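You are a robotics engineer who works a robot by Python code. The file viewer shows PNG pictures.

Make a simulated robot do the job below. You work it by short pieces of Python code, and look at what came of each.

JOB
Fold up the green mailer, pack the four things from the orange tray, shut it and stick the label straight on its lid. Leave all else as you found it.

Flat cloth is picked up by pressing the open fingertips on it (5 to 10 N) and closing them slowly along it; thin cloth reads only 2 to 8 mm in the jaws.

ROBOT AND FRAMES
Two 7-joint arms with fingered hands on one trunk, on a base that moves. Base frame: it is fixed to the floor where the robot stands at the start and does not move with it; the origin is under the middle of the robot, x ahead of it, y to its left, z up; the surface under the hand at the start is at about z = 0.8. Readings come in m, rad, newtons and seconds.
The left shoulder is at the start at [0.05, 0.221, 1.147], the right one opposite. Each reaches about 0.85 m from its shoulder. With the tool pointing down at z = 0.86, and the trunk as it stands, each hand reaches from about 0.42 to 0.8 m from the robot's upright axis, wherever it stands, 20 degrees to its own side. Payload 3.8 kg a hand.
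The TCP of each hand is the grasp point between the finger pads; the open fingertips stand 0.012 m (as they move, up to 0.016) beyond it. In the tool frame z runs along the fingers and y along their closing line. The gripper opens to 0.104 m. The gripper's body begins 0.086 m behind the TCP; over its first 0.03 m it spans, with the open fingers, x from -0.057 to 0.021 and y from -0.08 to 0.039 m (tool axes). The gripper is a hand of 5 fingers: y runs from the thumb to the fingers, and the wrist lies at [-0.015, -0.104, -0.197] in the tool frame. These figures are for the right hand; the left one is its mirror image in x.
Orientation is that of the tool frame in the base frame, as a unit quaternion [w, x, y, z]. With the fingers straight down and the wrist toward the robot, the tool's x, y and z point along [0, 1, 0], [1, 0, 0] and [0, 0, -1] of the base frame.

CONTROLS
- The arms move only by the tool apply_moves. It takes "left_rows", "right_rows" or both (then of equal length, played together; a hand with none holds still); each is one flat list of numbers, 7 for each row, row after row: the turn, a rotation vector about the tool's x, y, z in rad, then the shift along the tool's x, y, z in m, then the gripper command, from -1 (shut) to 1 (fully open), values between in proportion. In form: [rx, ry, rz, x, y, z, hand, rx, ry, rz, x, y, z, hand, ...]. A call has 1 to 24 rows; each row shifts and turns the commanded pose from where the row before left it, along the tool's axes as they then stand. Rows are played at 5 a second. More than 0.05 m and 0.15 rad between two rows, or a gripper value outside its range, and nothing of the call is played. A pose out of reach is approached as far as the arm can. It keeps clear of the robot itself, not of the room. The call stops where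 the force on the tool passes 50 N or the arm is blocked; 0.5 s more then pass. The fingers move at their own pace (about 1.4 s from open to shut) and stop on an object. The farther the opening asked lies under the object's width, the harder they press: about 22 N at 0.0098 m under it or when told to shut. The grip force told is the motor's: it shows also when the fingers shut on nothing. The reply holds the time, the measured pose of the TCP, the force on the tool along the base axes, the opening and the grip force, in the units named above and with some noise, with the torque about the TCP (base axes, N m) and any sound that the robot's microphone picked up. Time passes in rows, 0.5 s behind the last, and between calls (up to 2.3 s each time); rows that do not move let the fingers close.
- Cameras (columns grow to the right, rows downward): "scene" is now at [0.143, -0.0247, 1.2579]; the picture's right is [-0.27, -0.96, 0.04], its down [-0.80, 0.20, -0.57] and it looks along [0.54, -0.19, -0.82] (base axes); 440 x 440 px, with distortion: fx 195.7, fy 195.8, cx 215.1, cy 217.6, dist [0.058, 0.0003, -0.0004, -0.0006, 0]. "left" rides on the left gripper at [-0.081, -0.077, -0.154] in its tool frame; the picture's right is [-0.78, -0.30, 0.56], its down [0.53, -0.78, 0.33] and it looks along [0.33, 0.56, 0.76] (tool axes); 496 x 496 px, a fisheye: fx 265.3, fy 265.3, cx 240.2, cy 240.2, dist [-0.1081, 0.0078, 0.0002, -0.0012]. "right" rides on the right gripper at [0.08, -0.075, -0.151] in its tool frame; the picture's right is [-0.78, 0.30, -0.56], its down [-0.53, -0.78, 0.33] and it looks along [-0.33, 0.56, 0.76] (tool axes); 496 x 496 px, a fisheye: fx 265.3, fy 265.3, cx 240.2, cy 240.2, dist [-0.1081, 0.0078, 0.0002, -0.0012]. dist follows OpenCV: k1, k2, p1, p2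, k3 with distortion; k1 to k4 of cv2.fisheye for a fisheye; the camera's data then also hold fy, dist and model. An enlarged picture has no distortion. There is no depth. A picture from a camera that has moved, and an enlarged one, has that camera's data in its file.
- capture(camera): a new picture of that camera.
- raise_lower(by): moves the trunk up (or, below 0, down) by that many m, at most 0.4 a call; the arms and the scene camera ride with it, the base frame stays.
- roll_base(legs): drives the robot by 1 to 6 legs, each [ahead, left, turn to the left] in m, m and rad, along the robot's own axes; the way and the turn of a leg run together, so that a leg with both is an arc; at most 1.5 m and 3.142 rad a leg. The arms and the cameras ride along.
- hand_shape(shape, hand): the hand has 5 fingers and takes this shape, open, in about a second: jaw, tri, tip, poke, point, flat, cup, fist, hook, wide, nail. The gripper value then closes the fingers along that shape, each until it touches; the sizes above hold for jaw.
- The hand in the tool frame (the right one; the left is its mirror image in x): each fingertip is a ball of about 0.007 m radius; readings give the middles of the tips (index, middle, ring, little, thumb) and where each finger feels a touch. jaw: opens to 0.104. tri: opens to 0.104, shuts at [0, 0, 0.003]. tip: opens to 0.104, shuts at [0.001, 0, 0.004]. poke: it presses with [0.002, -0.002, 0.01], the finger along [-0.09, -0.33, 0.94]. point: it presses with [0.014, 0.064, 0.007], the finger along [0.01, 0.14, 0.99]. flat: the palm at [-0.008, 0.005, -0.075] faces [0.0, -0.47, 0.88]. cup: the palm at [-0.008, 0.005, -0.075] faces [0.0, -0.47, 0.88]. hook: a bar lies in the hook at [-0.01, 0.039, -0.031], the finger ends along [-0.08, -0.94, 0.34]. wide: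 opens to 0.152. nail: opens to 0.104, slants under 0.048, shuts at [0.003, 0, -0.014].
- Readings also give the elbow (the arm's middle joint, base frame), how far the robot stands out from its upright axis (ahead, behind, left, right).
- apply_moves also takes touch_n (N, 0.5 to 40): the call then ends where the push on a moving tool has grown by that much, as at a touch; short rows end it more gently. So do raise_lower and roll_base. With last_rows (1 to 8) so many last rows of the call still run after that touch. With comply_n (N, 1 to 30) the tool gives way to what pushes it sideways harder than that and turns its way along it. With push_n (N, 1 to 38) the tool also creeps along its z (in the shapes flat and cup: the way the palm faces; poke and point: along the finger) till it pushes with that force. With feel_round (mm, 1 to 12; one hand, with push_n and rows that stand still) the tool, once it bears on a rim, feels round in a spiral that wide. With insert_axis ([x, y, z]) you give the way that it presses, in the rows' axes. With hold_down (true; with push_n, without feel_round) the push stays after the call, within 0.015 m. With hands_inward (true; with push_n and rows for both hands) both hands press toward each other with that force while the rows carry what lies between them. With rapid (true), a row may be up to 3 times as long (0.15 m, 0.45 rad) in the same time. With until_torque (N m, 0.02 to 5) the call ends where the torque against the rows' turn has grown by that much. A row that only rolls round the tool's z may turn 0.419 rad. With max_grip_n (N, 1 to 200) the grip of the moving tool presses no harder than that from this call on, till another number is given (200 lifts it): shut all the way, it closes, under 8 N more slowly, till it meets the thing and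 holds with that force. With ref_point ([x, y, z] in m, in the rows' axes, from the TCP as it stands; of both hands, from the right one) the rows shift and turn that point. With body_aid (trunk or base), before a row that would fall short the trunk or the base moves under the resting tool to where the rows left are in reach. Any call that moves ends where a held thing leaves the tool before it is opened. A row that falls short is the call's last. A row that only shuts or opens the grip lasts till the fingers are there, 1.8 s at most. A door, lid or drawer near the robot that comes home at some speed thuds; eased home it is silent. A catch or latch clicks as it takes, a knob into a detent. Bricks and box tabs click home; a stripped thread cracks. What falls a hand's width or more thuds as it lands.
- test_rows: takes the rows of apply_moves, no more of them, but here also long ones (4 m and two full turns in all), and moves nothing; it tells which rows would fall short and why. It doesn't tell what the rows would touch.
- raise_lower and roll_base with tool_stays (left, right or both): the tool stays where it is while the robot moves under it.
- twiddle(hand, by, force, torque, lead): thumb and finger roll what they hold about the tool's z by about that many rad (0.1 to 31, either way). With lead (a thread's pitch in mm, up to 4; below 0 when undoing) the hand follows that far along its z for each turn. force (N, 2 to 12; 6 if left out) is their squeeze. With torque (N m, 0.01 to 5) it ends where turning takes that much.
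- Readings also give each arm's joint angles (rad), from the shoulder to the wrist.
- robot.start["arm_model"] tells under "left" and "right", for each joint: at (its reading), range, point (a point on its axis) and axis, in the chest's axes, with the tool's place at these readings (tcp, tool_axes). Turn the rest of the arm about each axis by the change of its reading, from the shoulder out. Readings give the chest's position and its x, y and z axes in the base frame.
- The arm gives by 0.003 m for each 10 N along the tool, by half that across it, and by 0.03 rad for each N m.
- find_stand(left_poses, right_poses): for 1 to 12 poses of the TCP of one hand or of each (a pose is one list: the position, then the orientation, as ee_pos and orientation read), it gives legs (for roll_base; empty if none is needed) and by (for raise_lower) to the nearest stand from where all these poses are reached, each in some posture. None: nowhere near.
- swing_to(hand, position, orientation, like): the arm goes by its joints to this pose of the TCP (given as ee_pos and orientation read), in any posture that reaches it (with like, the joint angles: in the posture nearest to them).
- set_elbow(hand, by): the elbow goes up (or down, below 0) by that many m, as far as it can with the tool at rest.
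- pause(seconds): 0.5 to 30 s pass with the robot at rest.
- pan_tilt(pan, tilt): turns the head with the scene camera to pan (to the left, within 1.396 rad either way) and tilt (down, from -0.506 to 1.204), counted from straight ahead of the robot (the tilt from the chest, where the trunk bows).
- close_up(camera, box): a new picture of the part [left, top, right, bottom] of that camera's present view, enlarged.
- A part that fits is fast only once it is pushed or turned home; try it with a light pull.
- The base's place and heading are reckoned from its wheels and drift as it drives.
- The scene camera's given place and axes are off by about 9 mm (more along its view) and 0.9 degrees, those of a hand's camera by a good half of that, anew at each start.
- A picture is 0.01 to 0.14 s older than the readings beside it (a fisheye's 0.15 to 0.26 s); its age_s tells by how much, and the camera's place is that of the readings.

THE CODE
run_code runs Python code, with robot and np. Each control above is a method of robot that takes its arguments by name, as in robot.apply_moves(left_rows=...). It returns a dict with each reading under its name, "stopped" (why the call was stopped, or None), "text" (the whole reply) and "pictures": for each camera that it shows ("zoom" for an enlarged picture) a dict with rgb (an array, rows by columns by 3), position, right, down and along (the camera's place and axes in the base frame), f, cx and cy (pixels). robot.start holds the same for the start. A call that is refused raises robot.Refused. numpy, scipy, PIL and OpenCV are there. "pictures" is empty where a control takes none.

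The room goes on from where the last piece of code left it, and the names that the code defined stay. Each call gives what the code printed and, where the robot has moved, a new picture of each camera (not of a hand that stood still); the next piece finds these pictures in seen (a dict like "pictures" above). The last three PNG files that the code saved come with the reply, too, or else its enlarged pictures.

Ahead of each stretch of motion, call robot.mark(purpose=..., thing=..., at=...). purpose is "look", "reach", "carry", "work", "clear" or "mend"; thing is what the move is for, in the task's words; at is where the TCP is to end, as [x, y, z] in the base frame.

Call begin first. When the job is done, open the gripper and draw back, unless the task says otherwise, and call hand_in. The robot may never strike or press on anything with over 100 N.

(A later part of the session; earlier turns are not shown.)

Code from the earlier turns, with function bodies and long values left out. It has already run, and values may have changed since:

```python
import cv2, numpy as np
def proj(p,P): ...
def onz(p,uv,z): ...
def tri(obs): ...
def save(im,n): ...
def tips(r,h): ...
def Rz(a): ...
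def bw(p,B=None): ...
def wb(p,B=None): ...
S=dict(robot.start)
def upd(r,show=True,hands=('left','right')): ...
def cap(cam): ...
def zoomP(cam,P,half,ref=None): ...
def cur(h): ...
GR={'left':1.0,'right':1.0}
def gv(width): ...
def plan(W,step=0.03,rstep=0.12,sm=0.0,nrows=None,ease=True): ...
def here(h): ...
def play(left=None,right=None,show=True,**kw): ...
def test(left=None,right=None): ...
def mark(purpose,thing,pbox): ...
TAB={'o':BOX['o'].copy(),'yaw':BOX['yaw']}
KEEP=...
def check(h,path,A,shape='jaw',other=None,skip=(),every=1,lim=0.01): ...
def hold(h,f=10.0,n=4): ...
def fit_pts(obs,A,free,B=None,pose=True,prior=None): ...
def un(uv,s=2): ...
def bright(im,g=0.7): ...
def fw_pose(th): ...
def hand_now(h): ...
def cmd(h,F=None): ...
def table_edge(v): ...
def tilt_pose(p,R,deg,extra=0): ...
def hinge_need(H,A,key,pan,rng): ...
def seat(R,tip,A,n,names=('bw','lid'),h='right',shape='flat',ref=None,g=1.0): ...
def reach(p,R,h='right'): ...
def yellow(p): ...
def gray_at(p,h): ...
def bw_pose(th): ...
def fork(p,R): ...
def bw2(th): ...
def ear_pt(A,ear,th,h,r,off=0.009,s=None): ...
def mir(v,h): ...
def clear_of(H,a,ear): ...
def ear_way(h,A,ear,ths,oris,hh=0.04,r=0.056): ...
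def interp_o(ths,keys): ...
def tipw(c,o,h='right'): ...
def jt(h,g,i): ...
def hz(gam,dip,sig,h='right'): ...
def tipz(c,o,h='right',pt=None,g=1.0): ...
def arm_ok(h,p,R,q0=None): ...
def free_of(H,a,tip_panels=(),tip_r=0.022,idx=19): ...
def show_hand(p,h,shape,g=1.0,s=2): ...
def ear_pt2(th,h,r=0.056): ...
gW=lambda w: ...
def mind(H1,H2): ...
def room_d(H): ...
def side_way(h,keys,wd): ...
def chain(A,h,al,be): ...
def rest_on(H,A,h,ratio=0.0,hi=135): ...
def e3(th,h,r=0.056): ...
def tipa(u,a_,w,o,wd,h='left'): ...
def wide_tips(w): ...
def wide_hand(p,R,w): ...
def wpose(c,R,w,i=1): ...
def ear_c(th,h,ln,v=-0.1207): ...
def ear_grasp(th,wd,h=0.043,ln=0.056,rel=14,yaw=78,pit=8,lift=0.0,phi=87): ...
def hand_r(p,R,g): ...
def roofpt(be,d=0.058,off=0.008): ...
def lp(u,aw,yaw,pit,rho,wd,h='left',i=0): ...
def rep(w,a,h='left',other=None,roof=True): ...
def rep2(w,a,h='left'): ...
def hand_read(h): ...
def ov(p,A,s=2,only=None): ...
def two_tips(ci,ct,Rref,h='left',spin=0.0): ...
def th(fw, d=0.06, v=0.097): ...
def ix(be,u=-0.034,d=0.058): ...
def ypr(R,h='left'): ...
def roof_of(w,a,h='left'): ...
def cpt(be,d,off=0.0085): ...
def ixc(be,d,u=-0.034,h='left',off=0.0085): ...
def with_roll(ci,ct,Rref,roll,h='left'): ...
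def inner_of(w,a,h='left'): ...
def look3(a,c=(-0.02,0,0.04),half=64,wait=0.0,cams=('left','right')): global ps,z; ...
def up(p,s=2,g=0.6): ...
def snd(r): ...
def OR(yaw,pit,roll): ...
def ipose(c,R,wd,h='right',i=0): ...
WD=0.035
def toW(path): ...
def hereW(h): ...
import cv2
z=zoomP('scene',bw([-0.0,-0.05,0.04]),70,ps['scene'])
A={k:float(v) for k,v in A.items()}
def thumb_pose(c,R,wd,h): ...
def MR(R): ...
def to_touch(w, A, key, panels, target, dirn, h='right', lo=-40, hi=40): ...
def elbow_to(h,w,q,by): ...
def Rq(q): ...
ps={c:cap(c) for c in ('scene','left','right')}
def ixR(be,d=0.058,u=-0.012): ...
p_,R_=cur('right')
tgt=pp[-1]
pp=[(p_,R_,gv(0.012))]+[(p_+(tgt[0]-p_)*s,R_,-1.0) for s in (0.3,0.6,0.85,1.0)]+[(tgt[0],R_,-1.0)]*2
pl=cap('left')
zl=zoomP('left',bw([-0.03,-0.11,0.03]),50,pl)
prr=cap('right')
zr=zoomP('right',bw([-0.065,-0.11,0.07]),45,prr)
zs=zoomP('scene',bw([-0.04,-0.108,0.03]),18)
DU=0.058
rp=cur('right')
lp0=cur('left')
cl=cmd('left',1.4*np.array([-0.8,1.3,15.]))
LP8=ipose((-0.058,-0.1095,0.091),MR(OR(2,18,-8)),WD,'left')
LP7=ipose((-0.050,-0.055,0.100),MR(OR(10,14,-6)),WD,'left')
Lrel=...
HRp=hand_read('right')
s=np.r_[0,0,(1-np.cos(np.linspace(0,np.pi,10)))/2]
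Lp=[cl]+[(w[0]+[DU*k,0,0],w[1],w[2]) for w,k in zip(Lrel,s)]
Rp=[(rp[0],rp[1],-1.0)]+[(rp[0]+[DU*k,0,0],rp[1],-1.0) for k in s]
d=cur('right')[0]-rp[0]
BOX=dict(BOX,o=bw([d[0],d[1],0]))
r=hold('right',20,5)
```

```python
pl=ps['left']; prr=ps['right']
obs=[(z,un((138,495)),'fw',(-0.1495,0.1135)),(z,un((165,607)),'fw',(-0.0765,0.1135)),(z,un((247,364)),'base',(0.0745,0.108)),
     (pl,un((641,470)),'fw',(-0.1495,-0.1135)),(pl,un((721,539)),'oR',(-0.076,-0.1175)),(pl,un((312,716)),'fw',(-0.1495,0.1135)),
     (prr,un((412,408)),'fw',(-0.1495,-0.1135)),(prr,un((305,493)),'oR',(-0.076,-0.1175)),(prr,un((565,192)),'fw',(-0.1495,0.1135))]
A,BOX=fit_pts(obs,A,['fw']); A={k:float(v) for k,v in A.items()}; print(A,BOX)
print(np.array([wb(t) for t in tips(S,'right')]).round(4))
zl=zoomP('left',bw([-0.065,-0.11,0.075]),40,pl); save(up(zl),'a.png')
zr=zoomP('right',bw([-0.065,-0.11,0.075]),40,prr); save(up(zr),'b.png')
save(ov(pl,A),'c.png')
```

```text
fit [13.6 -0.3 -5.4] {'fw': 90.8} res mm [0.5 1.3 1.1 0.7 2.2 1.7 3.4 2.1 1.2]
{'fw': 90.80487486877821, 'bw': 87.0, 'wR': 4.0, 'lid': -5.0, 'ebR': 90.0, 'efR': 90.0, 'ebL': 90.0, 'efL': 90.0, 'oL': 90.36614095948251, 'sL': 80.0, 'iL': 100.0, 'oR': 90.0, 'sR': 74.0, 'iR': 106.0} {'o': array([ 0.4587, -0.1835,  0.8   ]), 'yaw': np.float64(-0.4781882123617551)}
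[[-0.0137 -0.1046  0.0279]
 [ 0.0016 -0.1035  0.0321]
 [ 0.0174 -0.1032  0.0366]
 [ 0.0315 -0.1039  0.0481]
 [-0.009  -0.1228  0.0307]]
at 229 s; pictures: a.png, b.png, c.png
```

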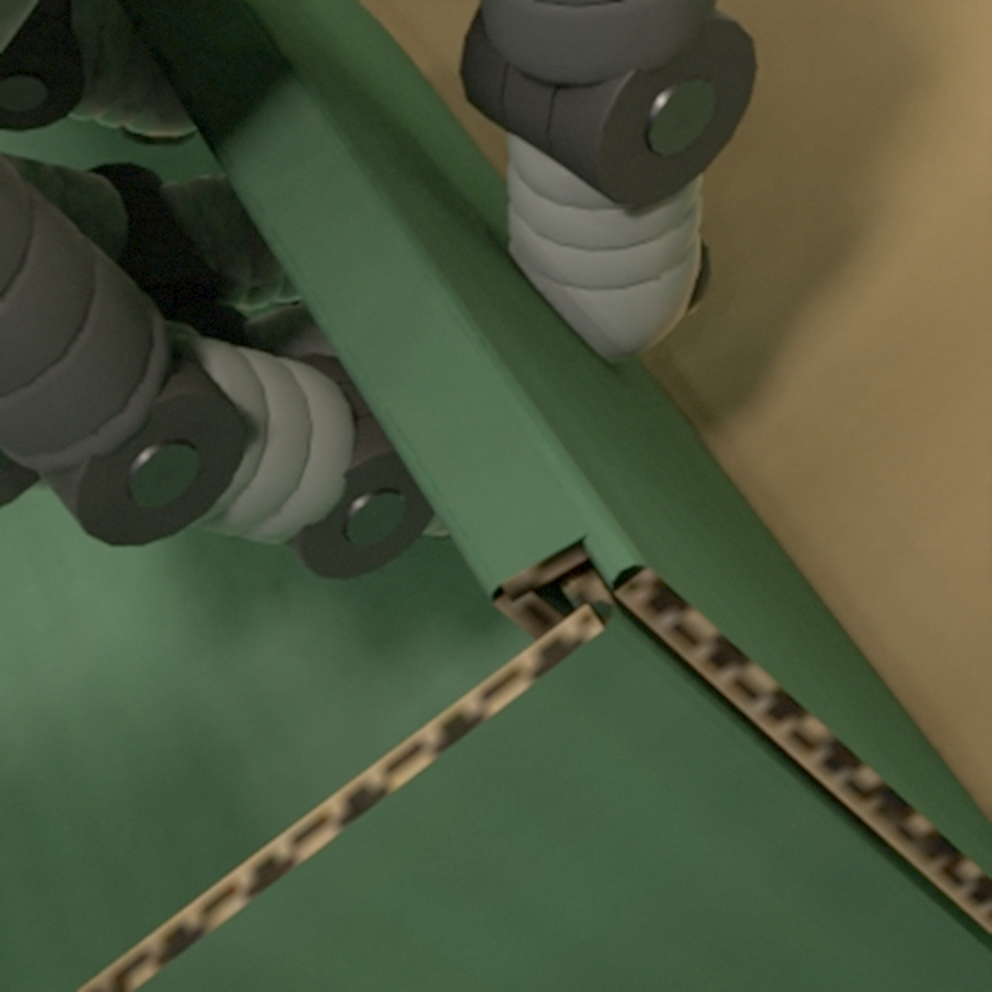

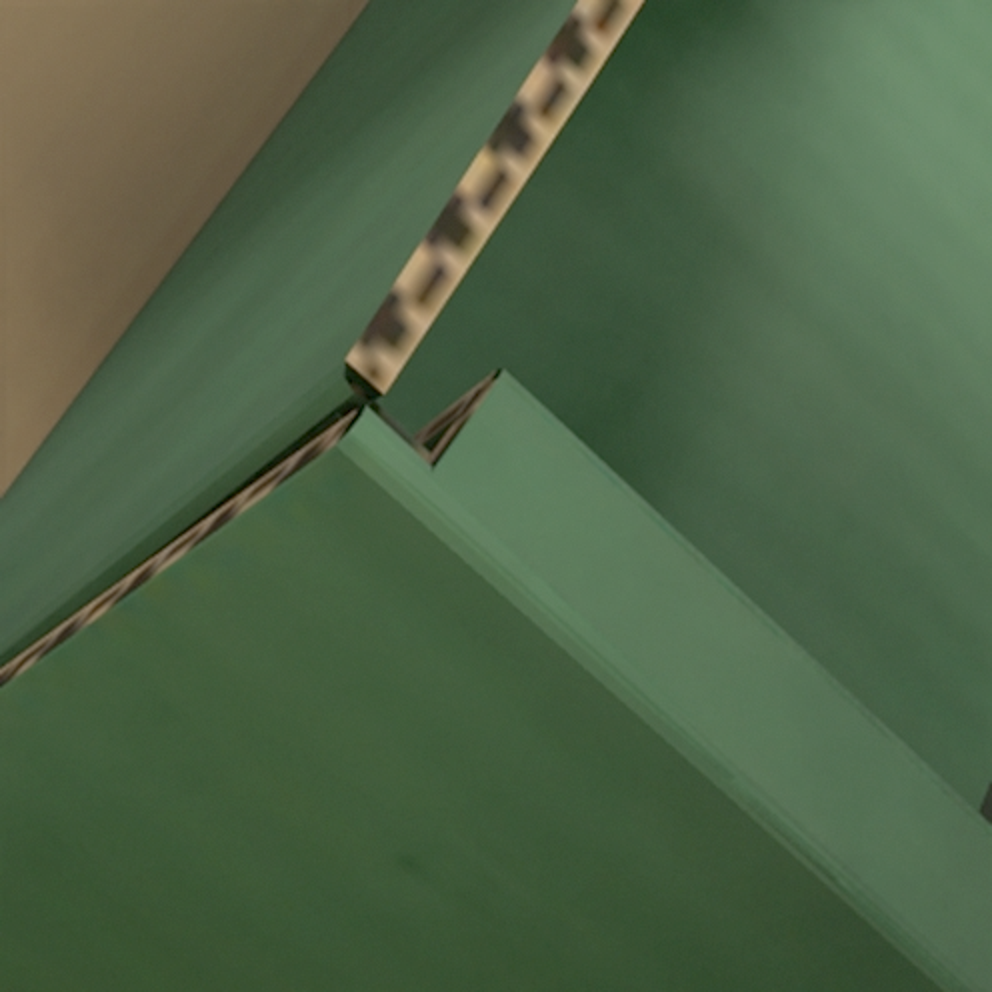

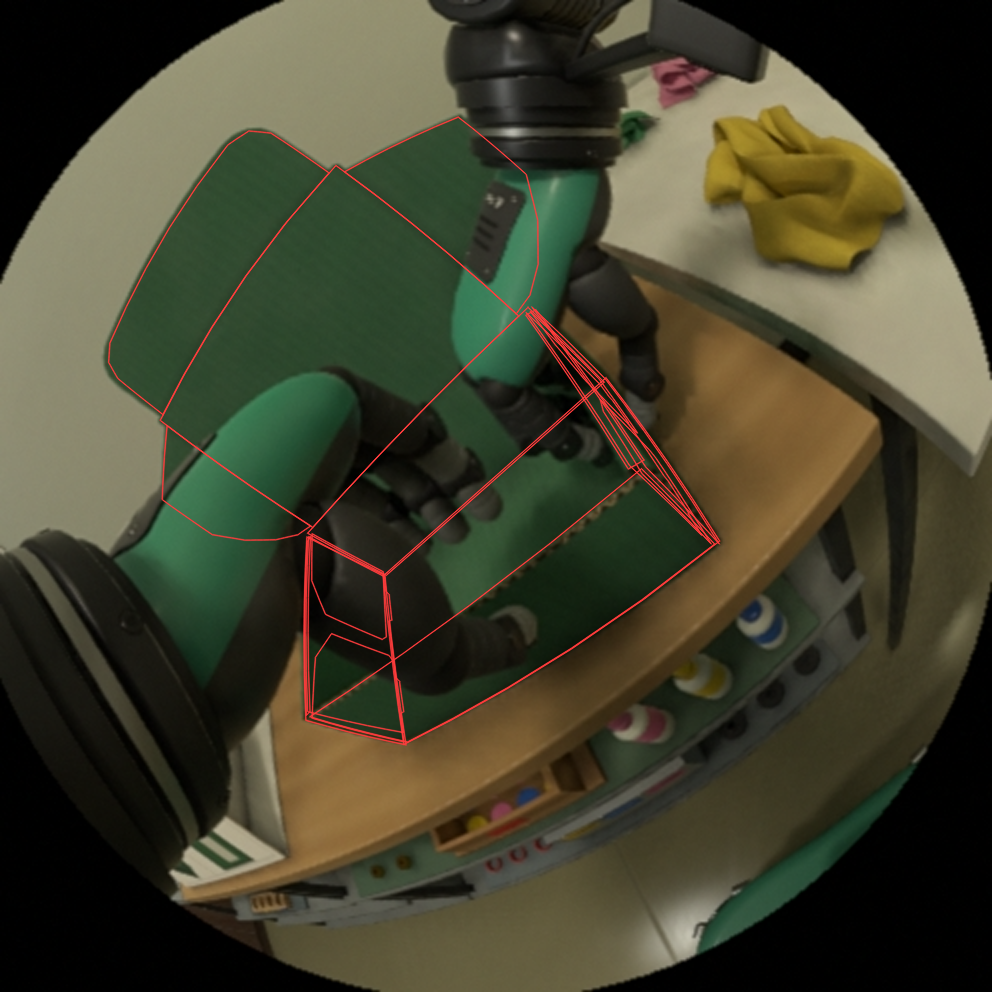

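```python
Xi=wb(tri([(zl,un((496,595))),(zr,un((500,371)))])[0]); Xo=wb(tri([(zl,un((587,537))),(zr,un((434,465)))])[0]); print(Xi,Xo)
HRp=hand_read('right')
for o,u_ in (((-6,24,-8),-0.064),((-10,26,-10),-0.064),((-4,28,-14),-0.064)):
    w=ipose((u_,Xi[1]-0.0025,0.091),MR(OR(*o)),WD,'left'); w2=(w[0]-[0,0,0.010],w[1],w[2])
    check('left',plan([here('left'),w,w2],nrows=6)[-3:],A,other=HRp); print()
```

```text
[-0.0718 -0.1078  0.0769] [-0.072  -0.1144  0.0761]
0 [-0.088 -0.096  0.087] ['sR:index 7.8', 'iR:index 7.5'] [] index-palm 9 [ 0.73  0.02 -1.23  1.91 -0.45 -1.79  1.02] 
1 [-0.089 -0.107  0.083] ['fw:middle 7.4', 'efR:index 6.4', 'oR:index 3.9', 'sR:index -0.8', 'iR:index 0.1'] [] middle-palm 8 [ 0.73 -0.02 -1.26  1.85 -0.51 -1.8   1.07] 
2 [-0.089 -0.107  0.075] ['fw:middle 1.7', 'efR:index -0.6', 'oR:index -0.3', 'sR:index -6.2', 'iR:index -6.5'] [] middle-palm 7 [ 0.72 -0.02 -1.27  1.84 -0.52 -1.79  1.08] 

0 [-0.087 -0.096  0.087] ['sR:index 9.2', 'iR:index 8.9'] [] index-palm 9 [ 0.74 -0.02 -1.25  1.86 -0.5  -1.84  1.04] 
1 [-0.089 -0.109  0.084] ['fw:middle 9.3', 'efR:index 8.7', 'oR:index 6.0', 'sR:index 1.5', 'iR:index 2.4'] [] middle-palm 10 [ 0.75 -0.08 -1.29  1.77 -0.58 -1.87  1.1 ] 
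2 [-0.089 -0.109  0.074] ['fw:middle 1.0', 'efR:index -0.3', 'oR:index 0.0', 'sR:index -5.9', 'iR:index -6.5'] [] middle-palm 9 [ 0.74 -0.07 -1.3   1.76 -0.58 -1.86  1.12] 

0 [-0.087 -0.095  0.086] ['sR:index 9.3', 'iR:index 9.0'] [] index-palm 9 [ 0.75  0.01 -1.28  1.88 -0.51 -1.81  1.01] 
1 [-0.088 -0.107  0.083] ['efR:index 8.6', 'oR:index 6.0', 'sR:index 1.3', 'iR:index 2.2'] [] middle-palm 9 [ 0.76 -0.04 -1.33  1.8  -0.59 -1.83  1.05] 
2 [-0.088 -0.107  0.074] ['fw:middle 2.7', 'efR:index -0.1', 'oR:index 0.2', 'sR:index -5.6', 'iR:index -6.4'] [] middle-palm 9 [ 0.75 -0.03 -1.34  1.79 -0.59 -1.82  1.07]
at 229 s; pictures: none, as the robot has not moved
```

```python
LP8=ipose((-0.064,Xi[1]-0.0025,0.090),MR(OR(-5,25,-12)),WD,'left')
h0=here('left'); mid=((h0[0]+LP8[0])/2+[-0.004,0,0.002],LP8[1],LP8[2])
pp=plan([h0,mid,LP8],step=0.018,rstep=0.1,sm=0.01); print(len(pp))
mark('reach','green mailer',LP8[0])
r=play(left=pp); snd(r); upd(robot.pause(seconds=0.5))
print(np.array([wb(t) for t in tips(S,'left')]).round(4))
pl=cap('left'); prr=cap('right')
zl=zoomP('left',bw([-0.065,-0.11,0.08]),40,pl); save(up(zl),'a.png')
zr=zoomP('right',bw([-0.065,-0.11,0.08]),50,prr); save(up(zr),'b.png')
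```

```text
7
t 231.3 stopped: None
  left box [-0.0871 -0.1088  0.0832] F [ 0.   0.  -0.1] w 0.0372 gf 0.0 q [0.777, -0.047, -1.307, 1.808, -0.511, -1.85, 1.059]
  right box [-0.0086 -0.1162  0.0319] F [-4.2096 -5.7862 19.2   ] w 0.011 gf 22.4 q [1.19, 0.871, -1.216, 1.628, -1.415, 1.028, 2.138]
  | right_touch: [[0.0048, 0.0078, 0.0029], [-0.01, 0.0067, 0.0024], [-0.0272, 0.0059, -0.0007], [-0.043, 0.0052, -0.0118], [0.0012, -0.0018, 0.0016]]
  | left joints allow a turn about the tool's z of: [3.665, -0.349]
  err left [ 1.5341 -1.436  -0.8241] mm 0.1 deg
SOUND []
t 231.8 stopped: None
  left box [-0.0871 -0.1089  0.0834] F [ 0.1776  0.092  -0.7   ] w 0.0372 gf 0.0 q [0.777, -0.047, -1.307, 1.81, -0.511, -1.85, 1.059]
  right box [-0.0086 -0.1162  0.0319] F [-3.5123 -4.5237 18.9   ] w 0.011 gf 22.0 q [1.19, 0.871, -1.216, 1.628, -1.415, 1.028, 2.138]
  | left_mean force: [-0.07, 0.06, 0.14]
  | right_mean force: [-5.41, -1.82, 18.44]
  | right_touch: [[0.0054, 0.0081, 0.0028], [-0.0098, 0.0066, 0.0028], [-0.0272, 0.0056, -0.0007], [-0.0428, 0.005, -0.0121], [0.0011, -0.0018, 0.0007]]
[[-0.0619 -0.112   0.0891]
 [-0.064  -0.0956  0.0917]
 [-0.0689 -0.0801  0.0992]
 [-0.0752 -0.0698  0.1139]
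 [-0.1085 -0.1105  0.0702]]
at 232 s; pictures: scene, left, a.png, b.png
```

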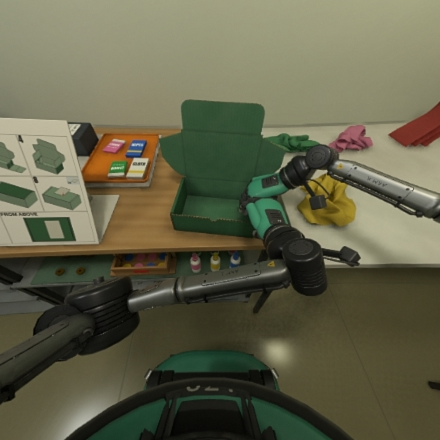

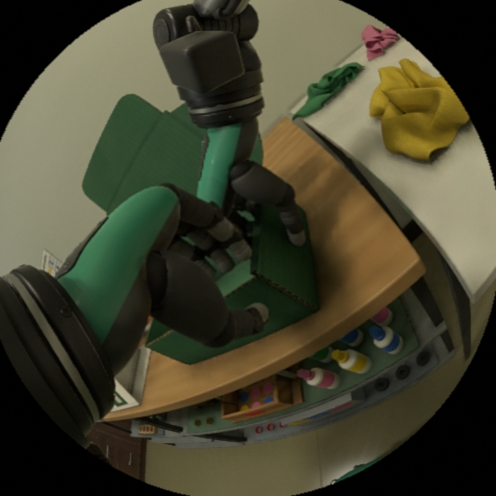

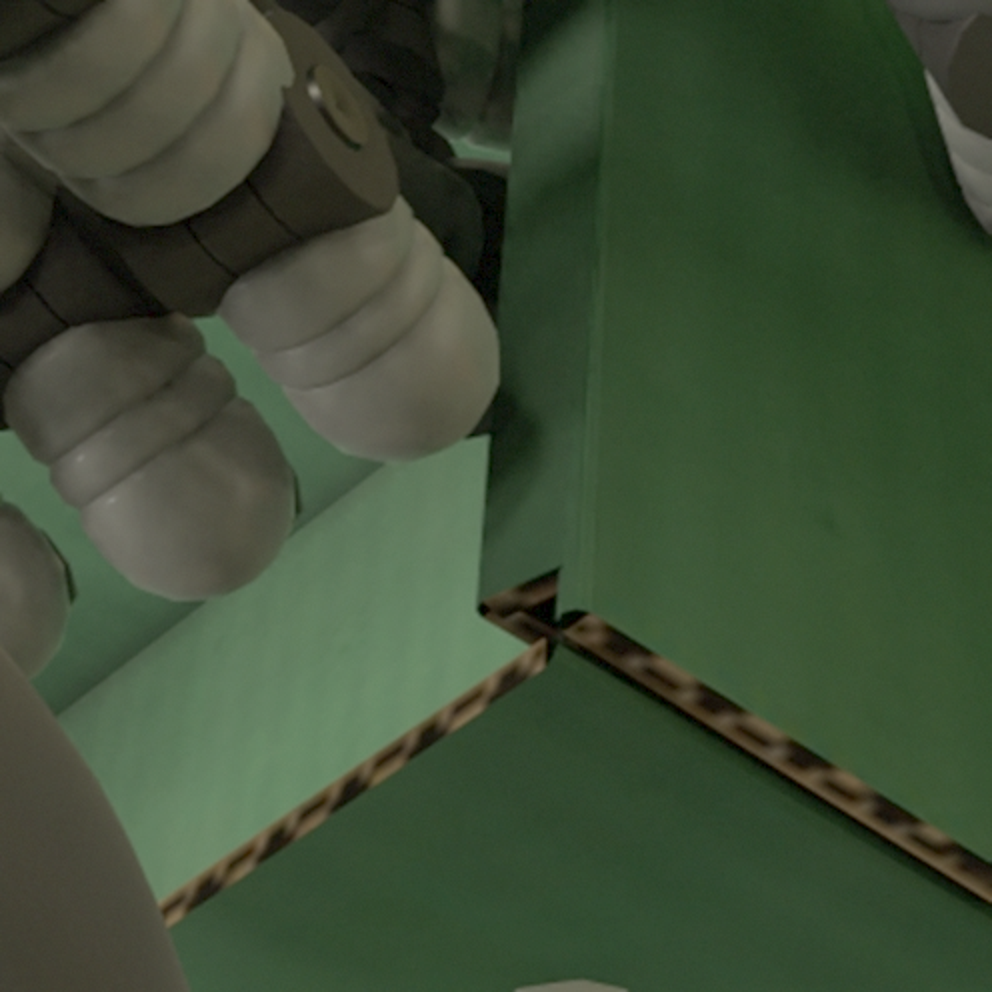

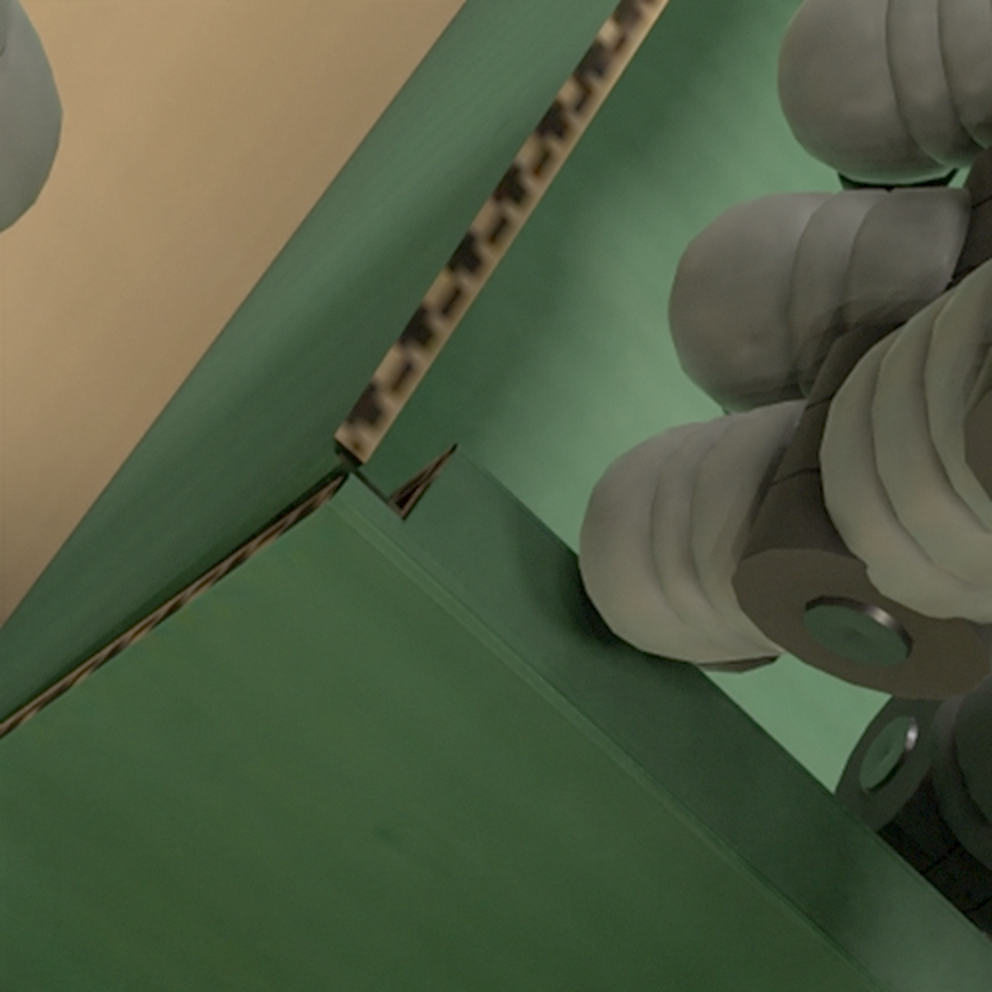

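```python
Xt=wb(tri([(zl,un((400,360))),(zr,un((695,543)))])[0]); Xi=wb(tri([(zl,un((480,607))),(zr,un((456,444)))])[0]); print(Xt,Xi,Xt-Xi)
dv=float(np.clip(-0.0020-(Xt-Xi)[1],-0.003,0.003)); print(dv)
h0=here('left')
pp=[h0]+[(h0[0]+[0,dv,-d],h0[1],h0[2]) for d in (0.002,0.004,0.006,0.008,0.010,0.012,0.014,0.016,0.018)]
mark('work','green mailer',pp[-1][0]+[0,0,0.011])
r=play(left=pp,touch_n=26); snd(r); LPRESS=pp[-1]; LHOV=h0
print(np.array([wb(t) for t in tips(S,'left')]).round(4))
prr=cap('right'); zr=zoomP('right',bw([-0.065,-0.11,0.08]),50,prr); save(up(zr),'b.png')
```

```text
[-0.0579 -0.1092  0.0879] [-0.0701 -0.1057  0.0769] [ 0.0123 -0.0035  0.011 ]
0.0014974393439142353
t 234.1 stopped: None
  left box [-0.0881 -0.1092  0.0788] F [-5.8522  2.5985 20.7   ] w 0.0383 gf 0.0 q [0.798, -0.024, -1.353, 1.803, -0.508, -1.84, 1.127]
  right box [-0.0087 -0.1164  0.0316] F [-2.3716 -6.0725 18.3   ] w 0.011 gf 22.2 q [1.189, 0.866, -1.216, 1.62, -1.415, 1.026, 2.133]
  | left_touch: [[-0.0095, 0.0286, 0.012], -, -, -, -]
  | right_touch: [[0.0048, 0.0074, 0.0031], [-0.01, 0.0073, 0.0016], [-0.0275, 0.0058, -0.0002], [-0.0433, 0.0048, -0.0121], [0.0009, -0.0019, 0.0016]]
  | left joints allow a turn about the tool's z of: [3.665, -0.524]
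  | heard: click, click
  err left [-0.9799 -1.78   13.4   ] mm 2.1 deg
SOUND ['heard: click, click']
[[-0.061  -0.1115  0.0862]
 [-0.0653 -0.0958  0.0878]
 [-0.0704 -0.0803  0.095 ]
 [-0.0772 -0.0698  0.1094]
 [-0.109  -0.1109  0.0649]]
at 234 s; pictures: scene, left, b.png
```

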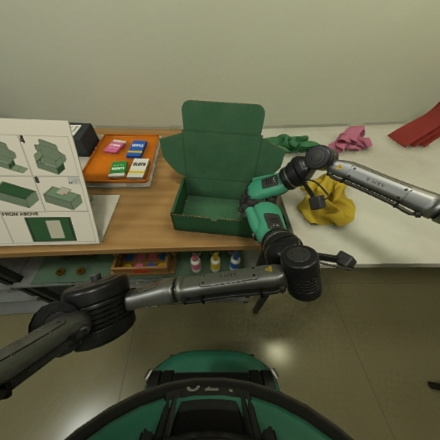

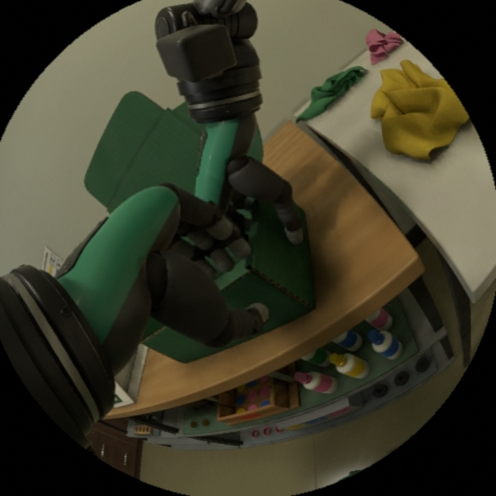

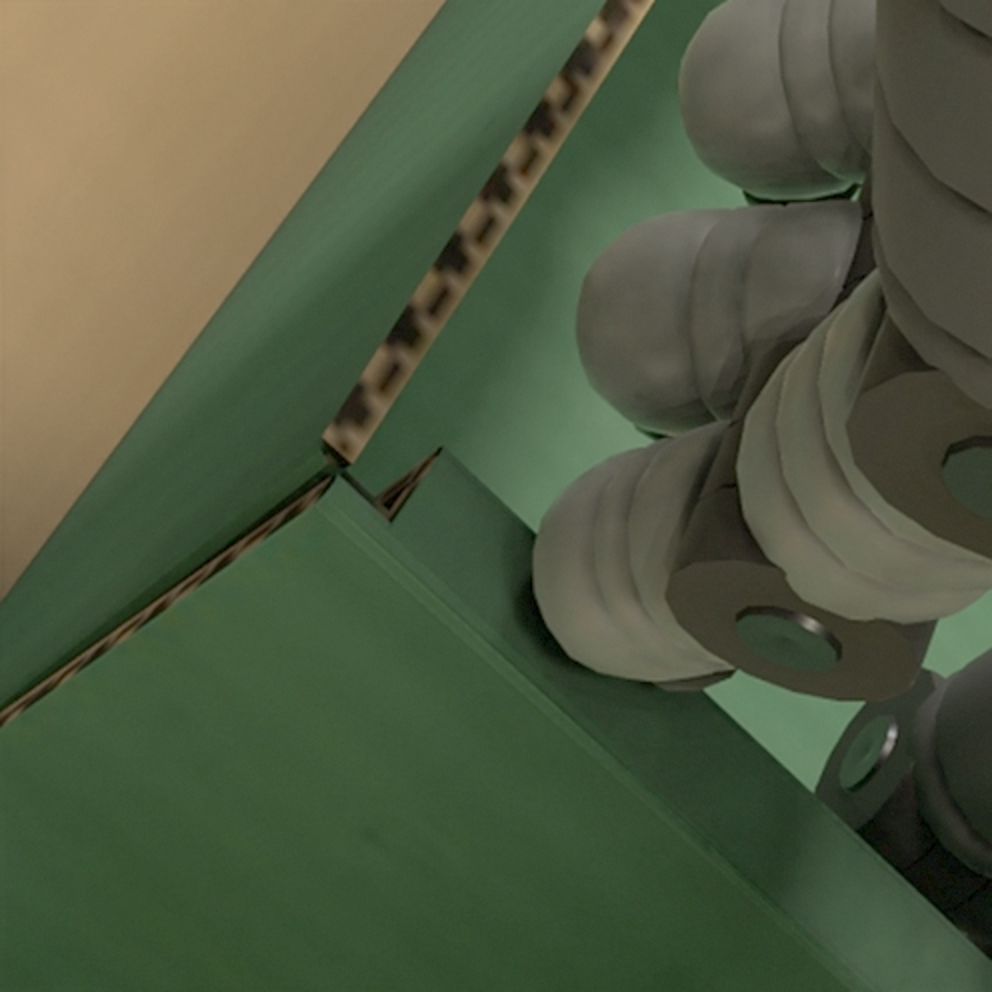

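```python
print(list(KEEP.keys())); print(TAB)
def tb(P): 
    P=np.array(P,float); return (P-TAB['o'])@Rz(TAB['yaw'])
def bt(p): return TAB['o']+Rz(TAB['yaw'])@np.array(p,float)
ps0=cap('scene')
zt=zoomP('scene',bt([0.28,0.33,0.03]),42,ps0); save(up(zt,g=0.9),'a.png')
zc=zoomP('scene',bt([-0.03,0.45,0.12]),66,ps0); save(up(zc,g=0.9),'b.png')
print(tb(BOX['o']),np.degrees(BOX['yaw']-TAB['yaw']))
for k,v in KEEP.items(): print(k,tb(v['position']).round(3),v['rgb'].shape)
```

```text
['tray_s', 'label_s', 'card_s', 'label_r', 'tray_r', 'card_left', 'card_left2']
{'o': array([ 0.471 , -0.1512,  0.8   ]), 'yaw': np.float64(-0.3700410311617084)}
[ 0.0002 -0.0346  0.    ] -6.196377048999239
tray_s [-0.396 -0.026  0.483] (440, 440, 3)
label_s [-0.396 -0.026  0.483] (440, 440, 3)
Traceback (most recent call last):
  File "code200", line 9, in <module>
    for k,v in KEEP.items(): print(k,tb(v['position']).round(3),v['rgb'].shape)
                                        ~^^^^^^^^^^^^
TypeError: list indices must be integers or slices, not str
at 234 s; pictures: a.png, b.png
```

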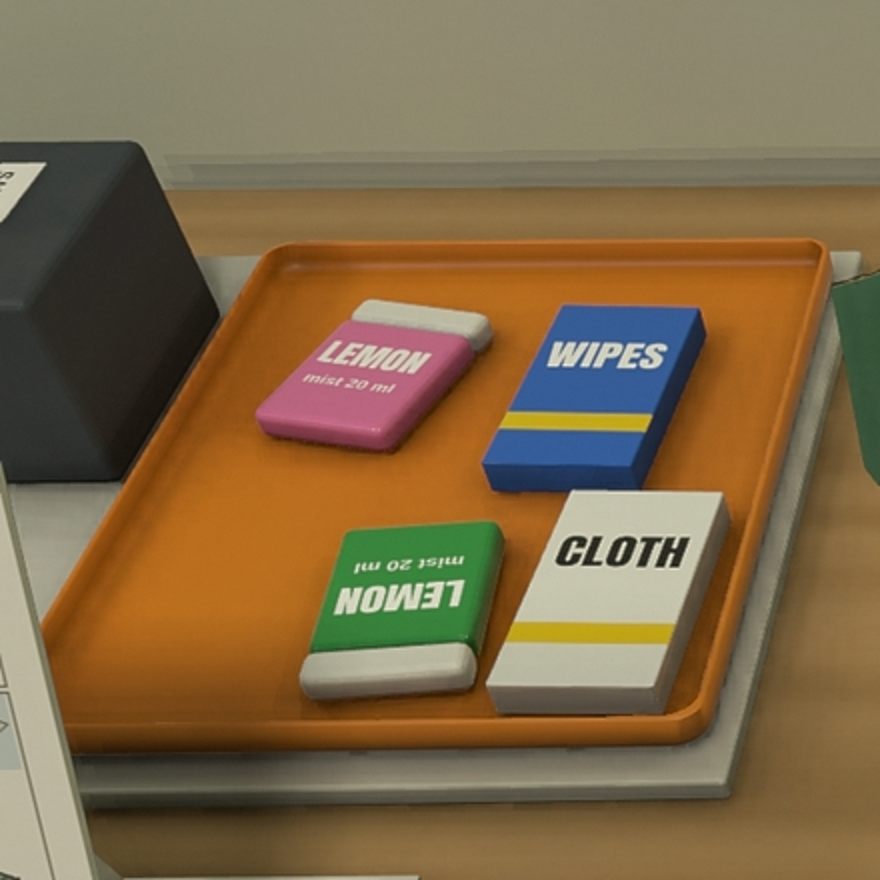

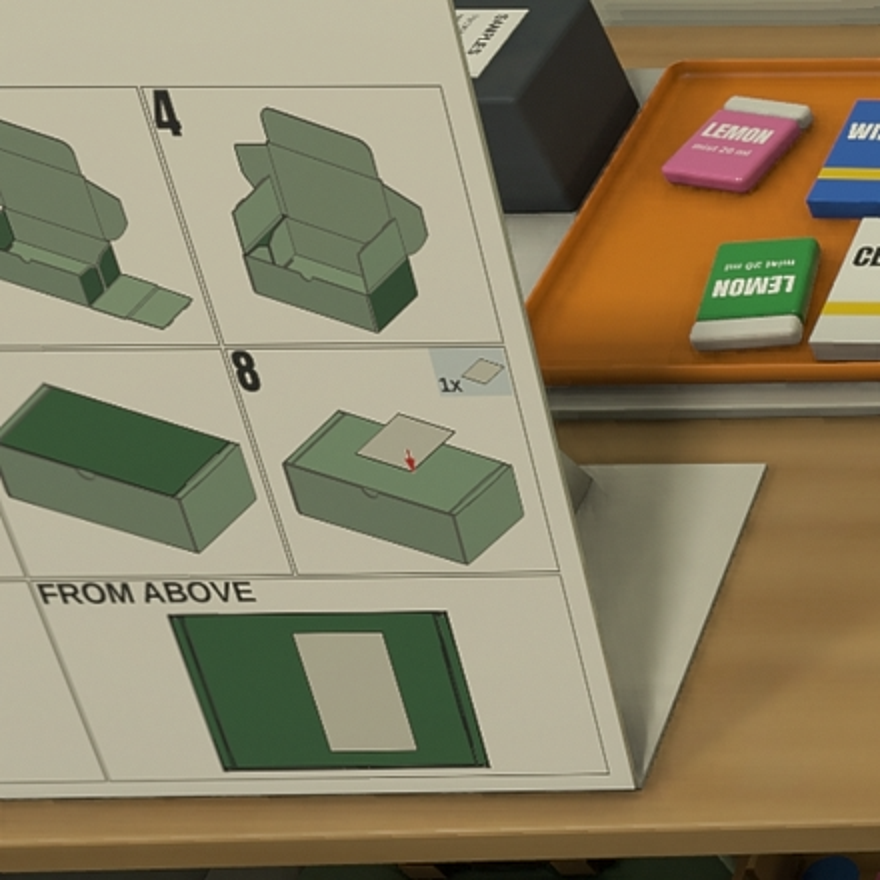

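```python
def pics(v): return v if isinstance(v,list) else [v]
for k,v in KEEP.items():
    for p in pics(v): print(k,tb(p['position']).round(3),p['rgb'].shape)
save(up(pics(KEEP['label_r'])[0],g=0.8),'a.png'); save(up(pics(KEEP['card_left'])[0],g=0.9),'b.png'); save(up(pics(KEEP['label_s'])[0],g=0.8),'c.png')
```

```text
tray_s [-0.396 -0.026  0.483] (440, 440, 3)
label_s [-0.396 -0.026  0.483] (440, 440, 3)
card_s [-0.396 -0.026  0.483] (440, 440, 3)
card_s [-0.396 -0.026  0.483] (440, 440, 3)
card_s [-0.396 -0.026  0.483] (440, 440, 3)
label_r [-0.054 -0.381  0.244] (496, 496, 3)
tray_r [-0.054 -0.381  0.244] (496, 496, 3)
card_left [-0.405  0.254  0.062] (496, 496, 3)
card_left2 [-0.405  0.254  0.062] (496, 496, 3)
at 234 s; pictures: a.png, b.png, c.png
```

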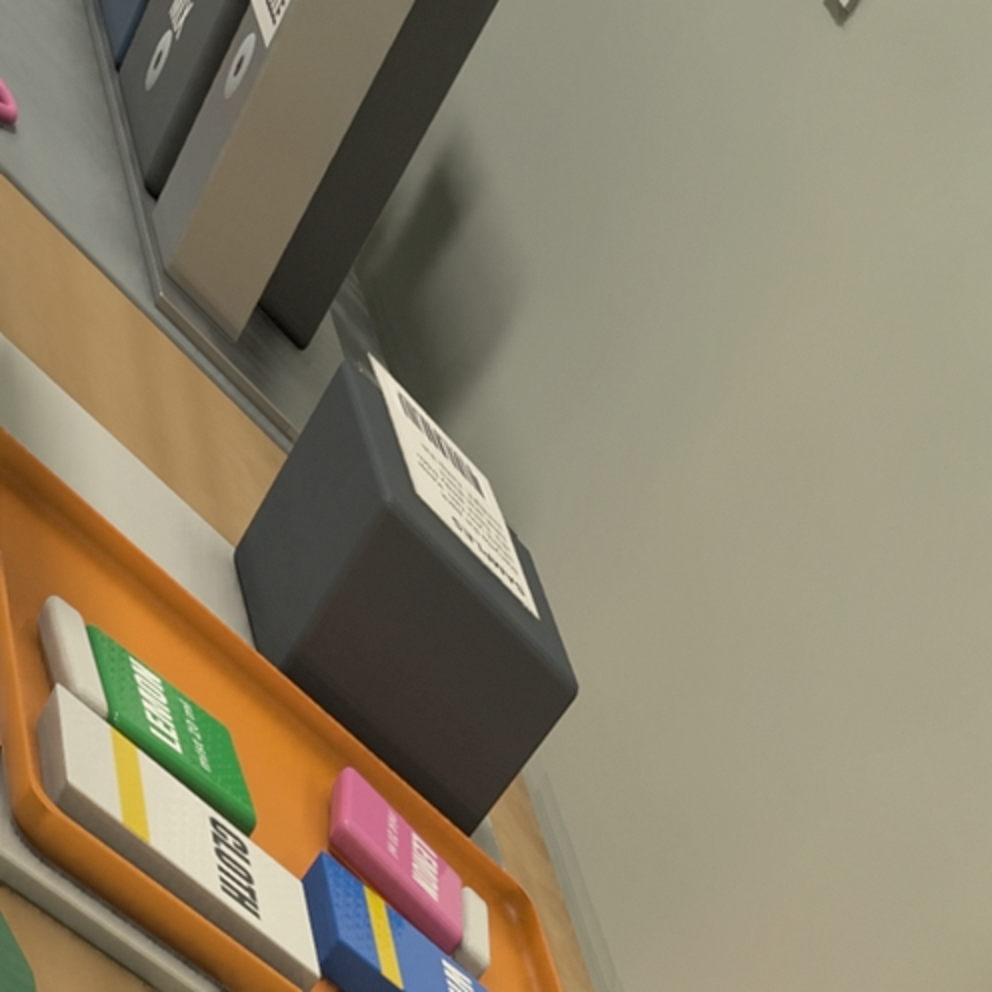

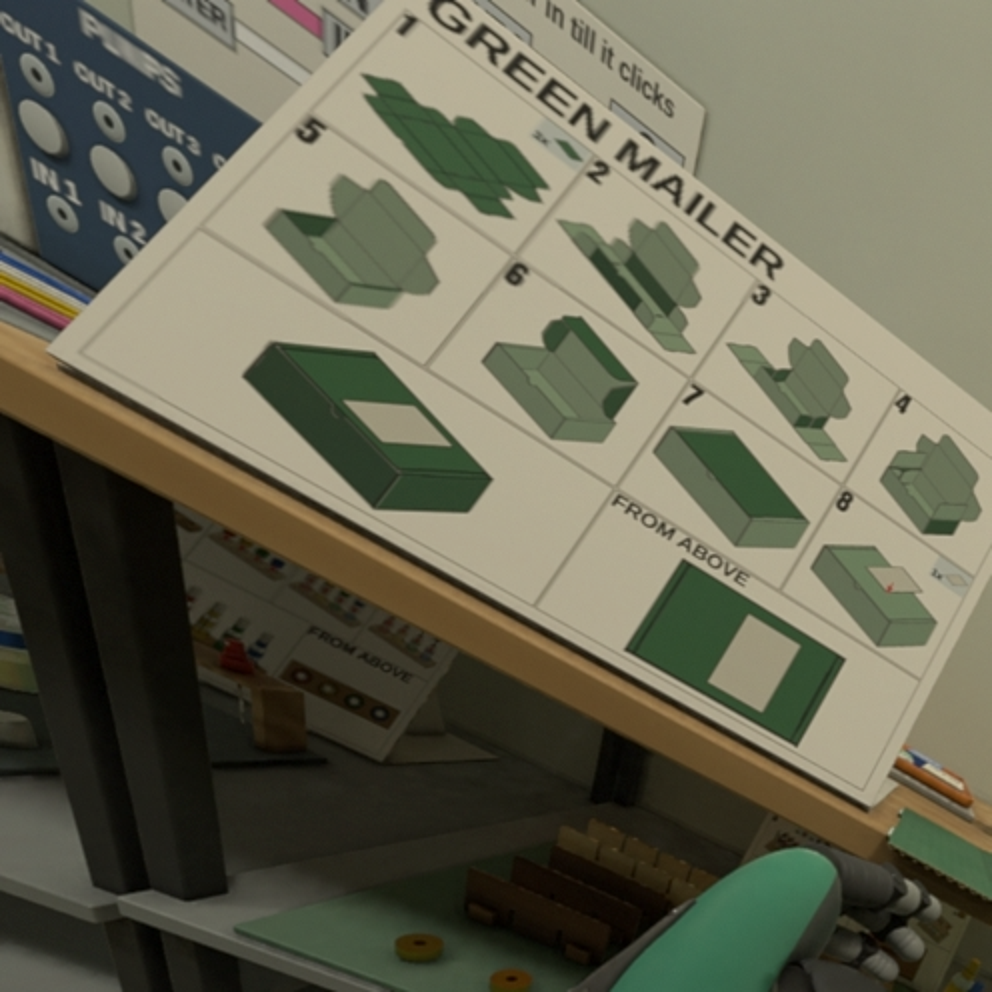

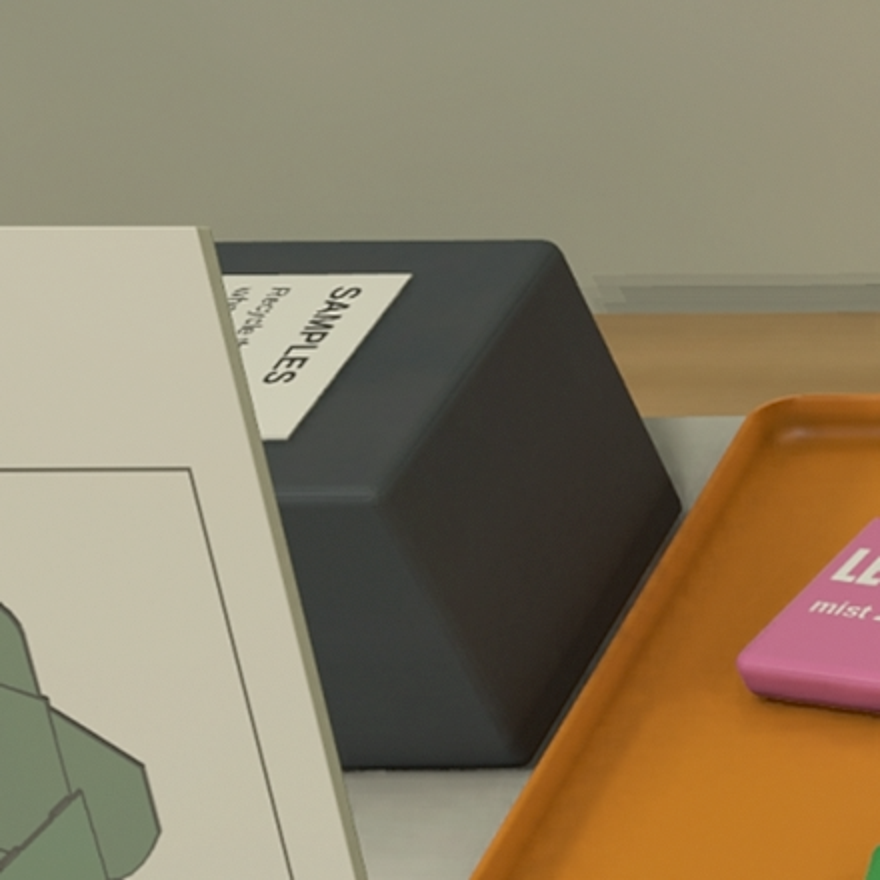

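```python
tr=KEEP['tray_r']; save(up(tr,g=0.8),'a.png')
zt2=zoomP('scene',bt([0.27,0.30,0.03]),28,ps0); save(up(zt2,g=0.9),'b.png')
```

```text
at 234 s; pictures: a.png, b.png
```

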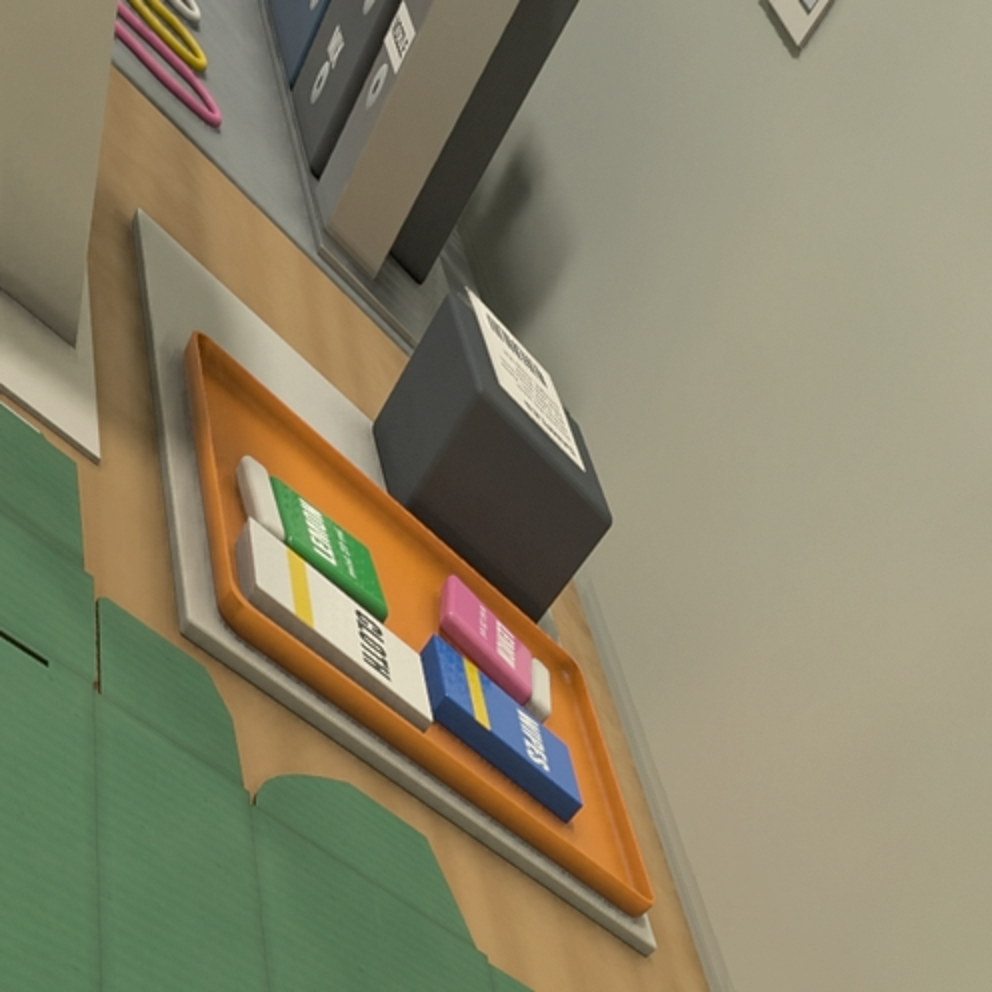

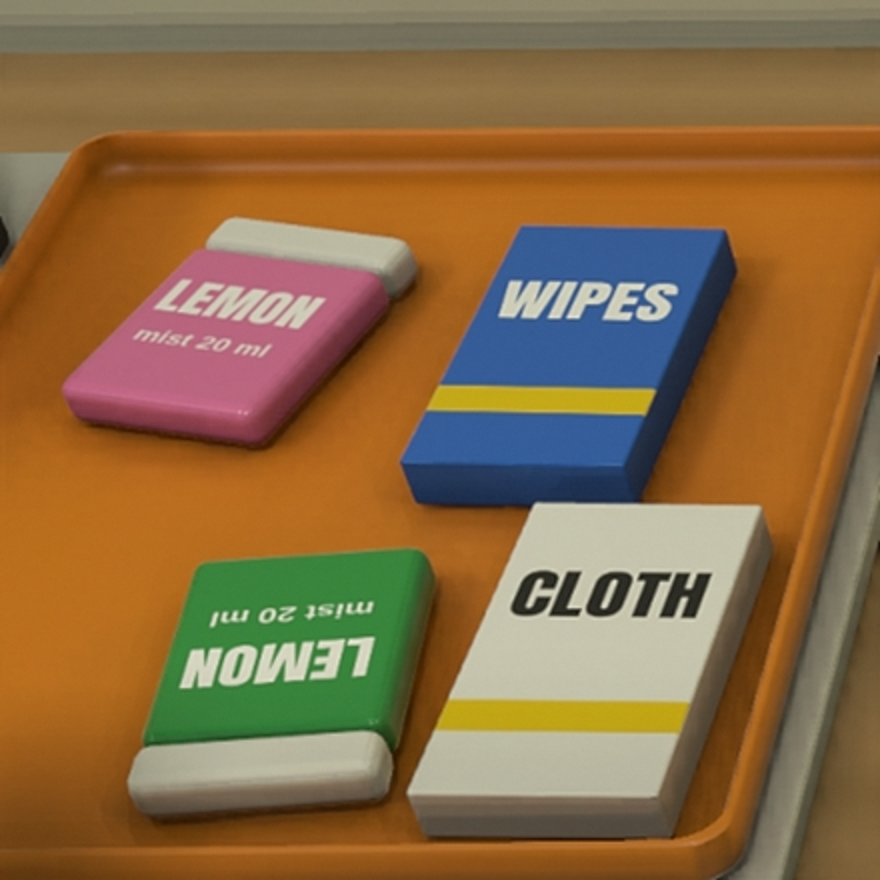

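```python
def T2(a_,b_,pa=zt2,pb=tr):
    X,e=tri([(pa,un(a_)),(pb,un(b_))]); return tb(X).round(4),max(e)
for n,L in dict(cloth=[((409,795),(249,518)),((658,797),(255,584)),((762,506),(433,719)),((535,503),(420,655))],
  wipes=[((402,463),(437,635)),((626,465),(449,697)),((726,230),(582,804)),((521,226),(566,742))],
  green=[((198,563),(367,551)),((428,549),(387,614)),((134,770),(252,457))],
  pink=[((66,385),(454,576)),((250,414),(456,620)),((228,218),(541,660)),((405,240),(549,712))]).items():
    print(n,[T2(*x) for x in L])
print('cloth bottom',T2((671,838),(240,596)),'wipes bottom',T2((737,272),(569,823)))
print('tray FR rim',T2((700,712),(236,600),zt),'BR',T2((825,240),(652,902),zt),'board FR',T2((728,786),(185,622),zt),'BR',T2((862,254),(656,946),zt))
print('block',T2((22,300),(480,395),zt),T2((135,142),(611,520),zt),T2((120,480),(388,495),zt))
print('label right corners',T2((46,163),(584,471),zt))
for n,uvs,h_ in (('cloth',[(409,795),(658,797),(762,506),(535,503)],0.03),('wipes',[(402,463),(626,465),(726,230),(521,226)],0.03),('green',[(132,775),(385,755),(430,549),(196,563)],0.027),('pink',[(64,388),(254,416),(410,240),(226,217)],0.027)):
    print(n,np.array([tb(onz(zt2,un(uv),0.8+h_))[:2] for uv in uvs]).round(4).tolist())
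```

```text
cloth [(array([0.1517, 0.2804, 0.0225]), 0.0009), (array([0.1501, 0.2241, 0.0232]), 0.0006), (array([0.259 , 0.2228, 0.0244]), 0.001), (array([0.2606, 0.279 , 0.0236]), 0.0009)]
wipes [(array([0.28  , 0.3174, 0.0224]), 0.0017), (array([0.2786, 0.2611, 0.0228]), 0.0013), (array([0.3841, 0.2581, 0.0242]), 0.0006), (array([0.384 , 0.3131, 0.0249]), 0.0006)]
green [(array([0.2385, 0.3556, 0.0204]), 0.0003), (array([0.2434, 0.3012, 0.0216]), 0.0004), (array([0.1594, 0.3443, 0.0223]), 0.0006)]
pink [(array([0.3138, 0.413 , 0.021 ]), 0.001), (array([0.307 , 0.3649, 0.0187]), 0.002), (array([0.3821, 0.3907, 0.026 ]), 0.0007), (array([0.3815, 0.3447, 0.0215]), 0.0002)]
cloth bottom (array([0.1458, 0.2223, 0.0159]), 0.0012) wipes bottom (array([0.3862, 0.2588, 0.0116]), 0.0016)
tray FR rim (array([0.1407, 0.2075, 0.0201]), 0.0002) BR (array([0.4398, 0.2175, 0.0222]), 0.0003) board FR (array([0.1226, 0.1985, 0.0042]), 0.0006) BR (array([0.458 , 0.2078, 0.0074]), 0.001)
block (array([0.2908, 0.4644, 0.0782]), 0.0005) (array([0.4027, 0.4659, 0.0804]), 0.0002) (array([0.269 , 0.449 , 0.0197]), 0.0001)
label right corners (array([0.3816, 0.4906, 0.0825]), 0.0002)
cloth [[0.1412, 0.2749], [0.1411, 0.2202], [0.2492, 0.2194], [0.2497, 0.2743]]
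wipes [[0.2658, 0.3107], [0.2657, 0.256], [0.3729, 0.2542], [0.374, 0.3089]]
green [[0.151, 0.34], [0.1585, 0.286], [0.2352, 0.2966], [0.229, 0.3505]]
pink [[0.3014, 0.4066], [0.2898, 0.3553], [0.3717, 0.3388], [0.3823, 0.391]]
at 234 s; pictures: none, as the robot has not moved
```

```python
xb,yb,hb=S['robot x, y, heading']
def rb(P): return (np.array(P)-[xb,yb,0])@Rz(hb)
def br(p): return np.array([xb,yb,0])+Rz(hb)@np.array(p,float)
prr=cap('right'); pl=cap('left')
zb1=zoomP('scene',br([0.28,0,0.2]),95,ps0); zb2=zoomP('right',br([0.15,0,0.15]),75,prr)
def grid(p,zs=(0.0,0.25)):
    im=up(p,g=0.7)
    for z_,col in zip(zs,((255,60,60),(60,120,255))):
        for (L,Wd) in ((0.30,0.25),):
            Q=np.array([[L,Wd,z_],[L,-Wd,z_],[-L,-Wd,z_],[-L,Wd,z_]]); Q=np.vstack([np.linspace(Q[i],Q[(i+1)%4],8) for i in range(4)])
            uv=(proj(p,np.array([br(q) for q in Q]))+0.5)*2-0.5
            if np.abs(uv).max()<2e4: cv2.polylines(im,[np.round(uv*8).astype(np.int32)],True,col,1,cv2.LINE_AA,3)
    return im
save(grid(zb1),'a.png'); save(grid(zb2),'b.png'); print(tb([xb,yb,0.8]),np.degrees(hb-TAB['yaw']))
```

```text
[-0.5362 -0.0227  0.    ] 0.23153403044673923
at 234 s; pictures: a.png, b.png
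```

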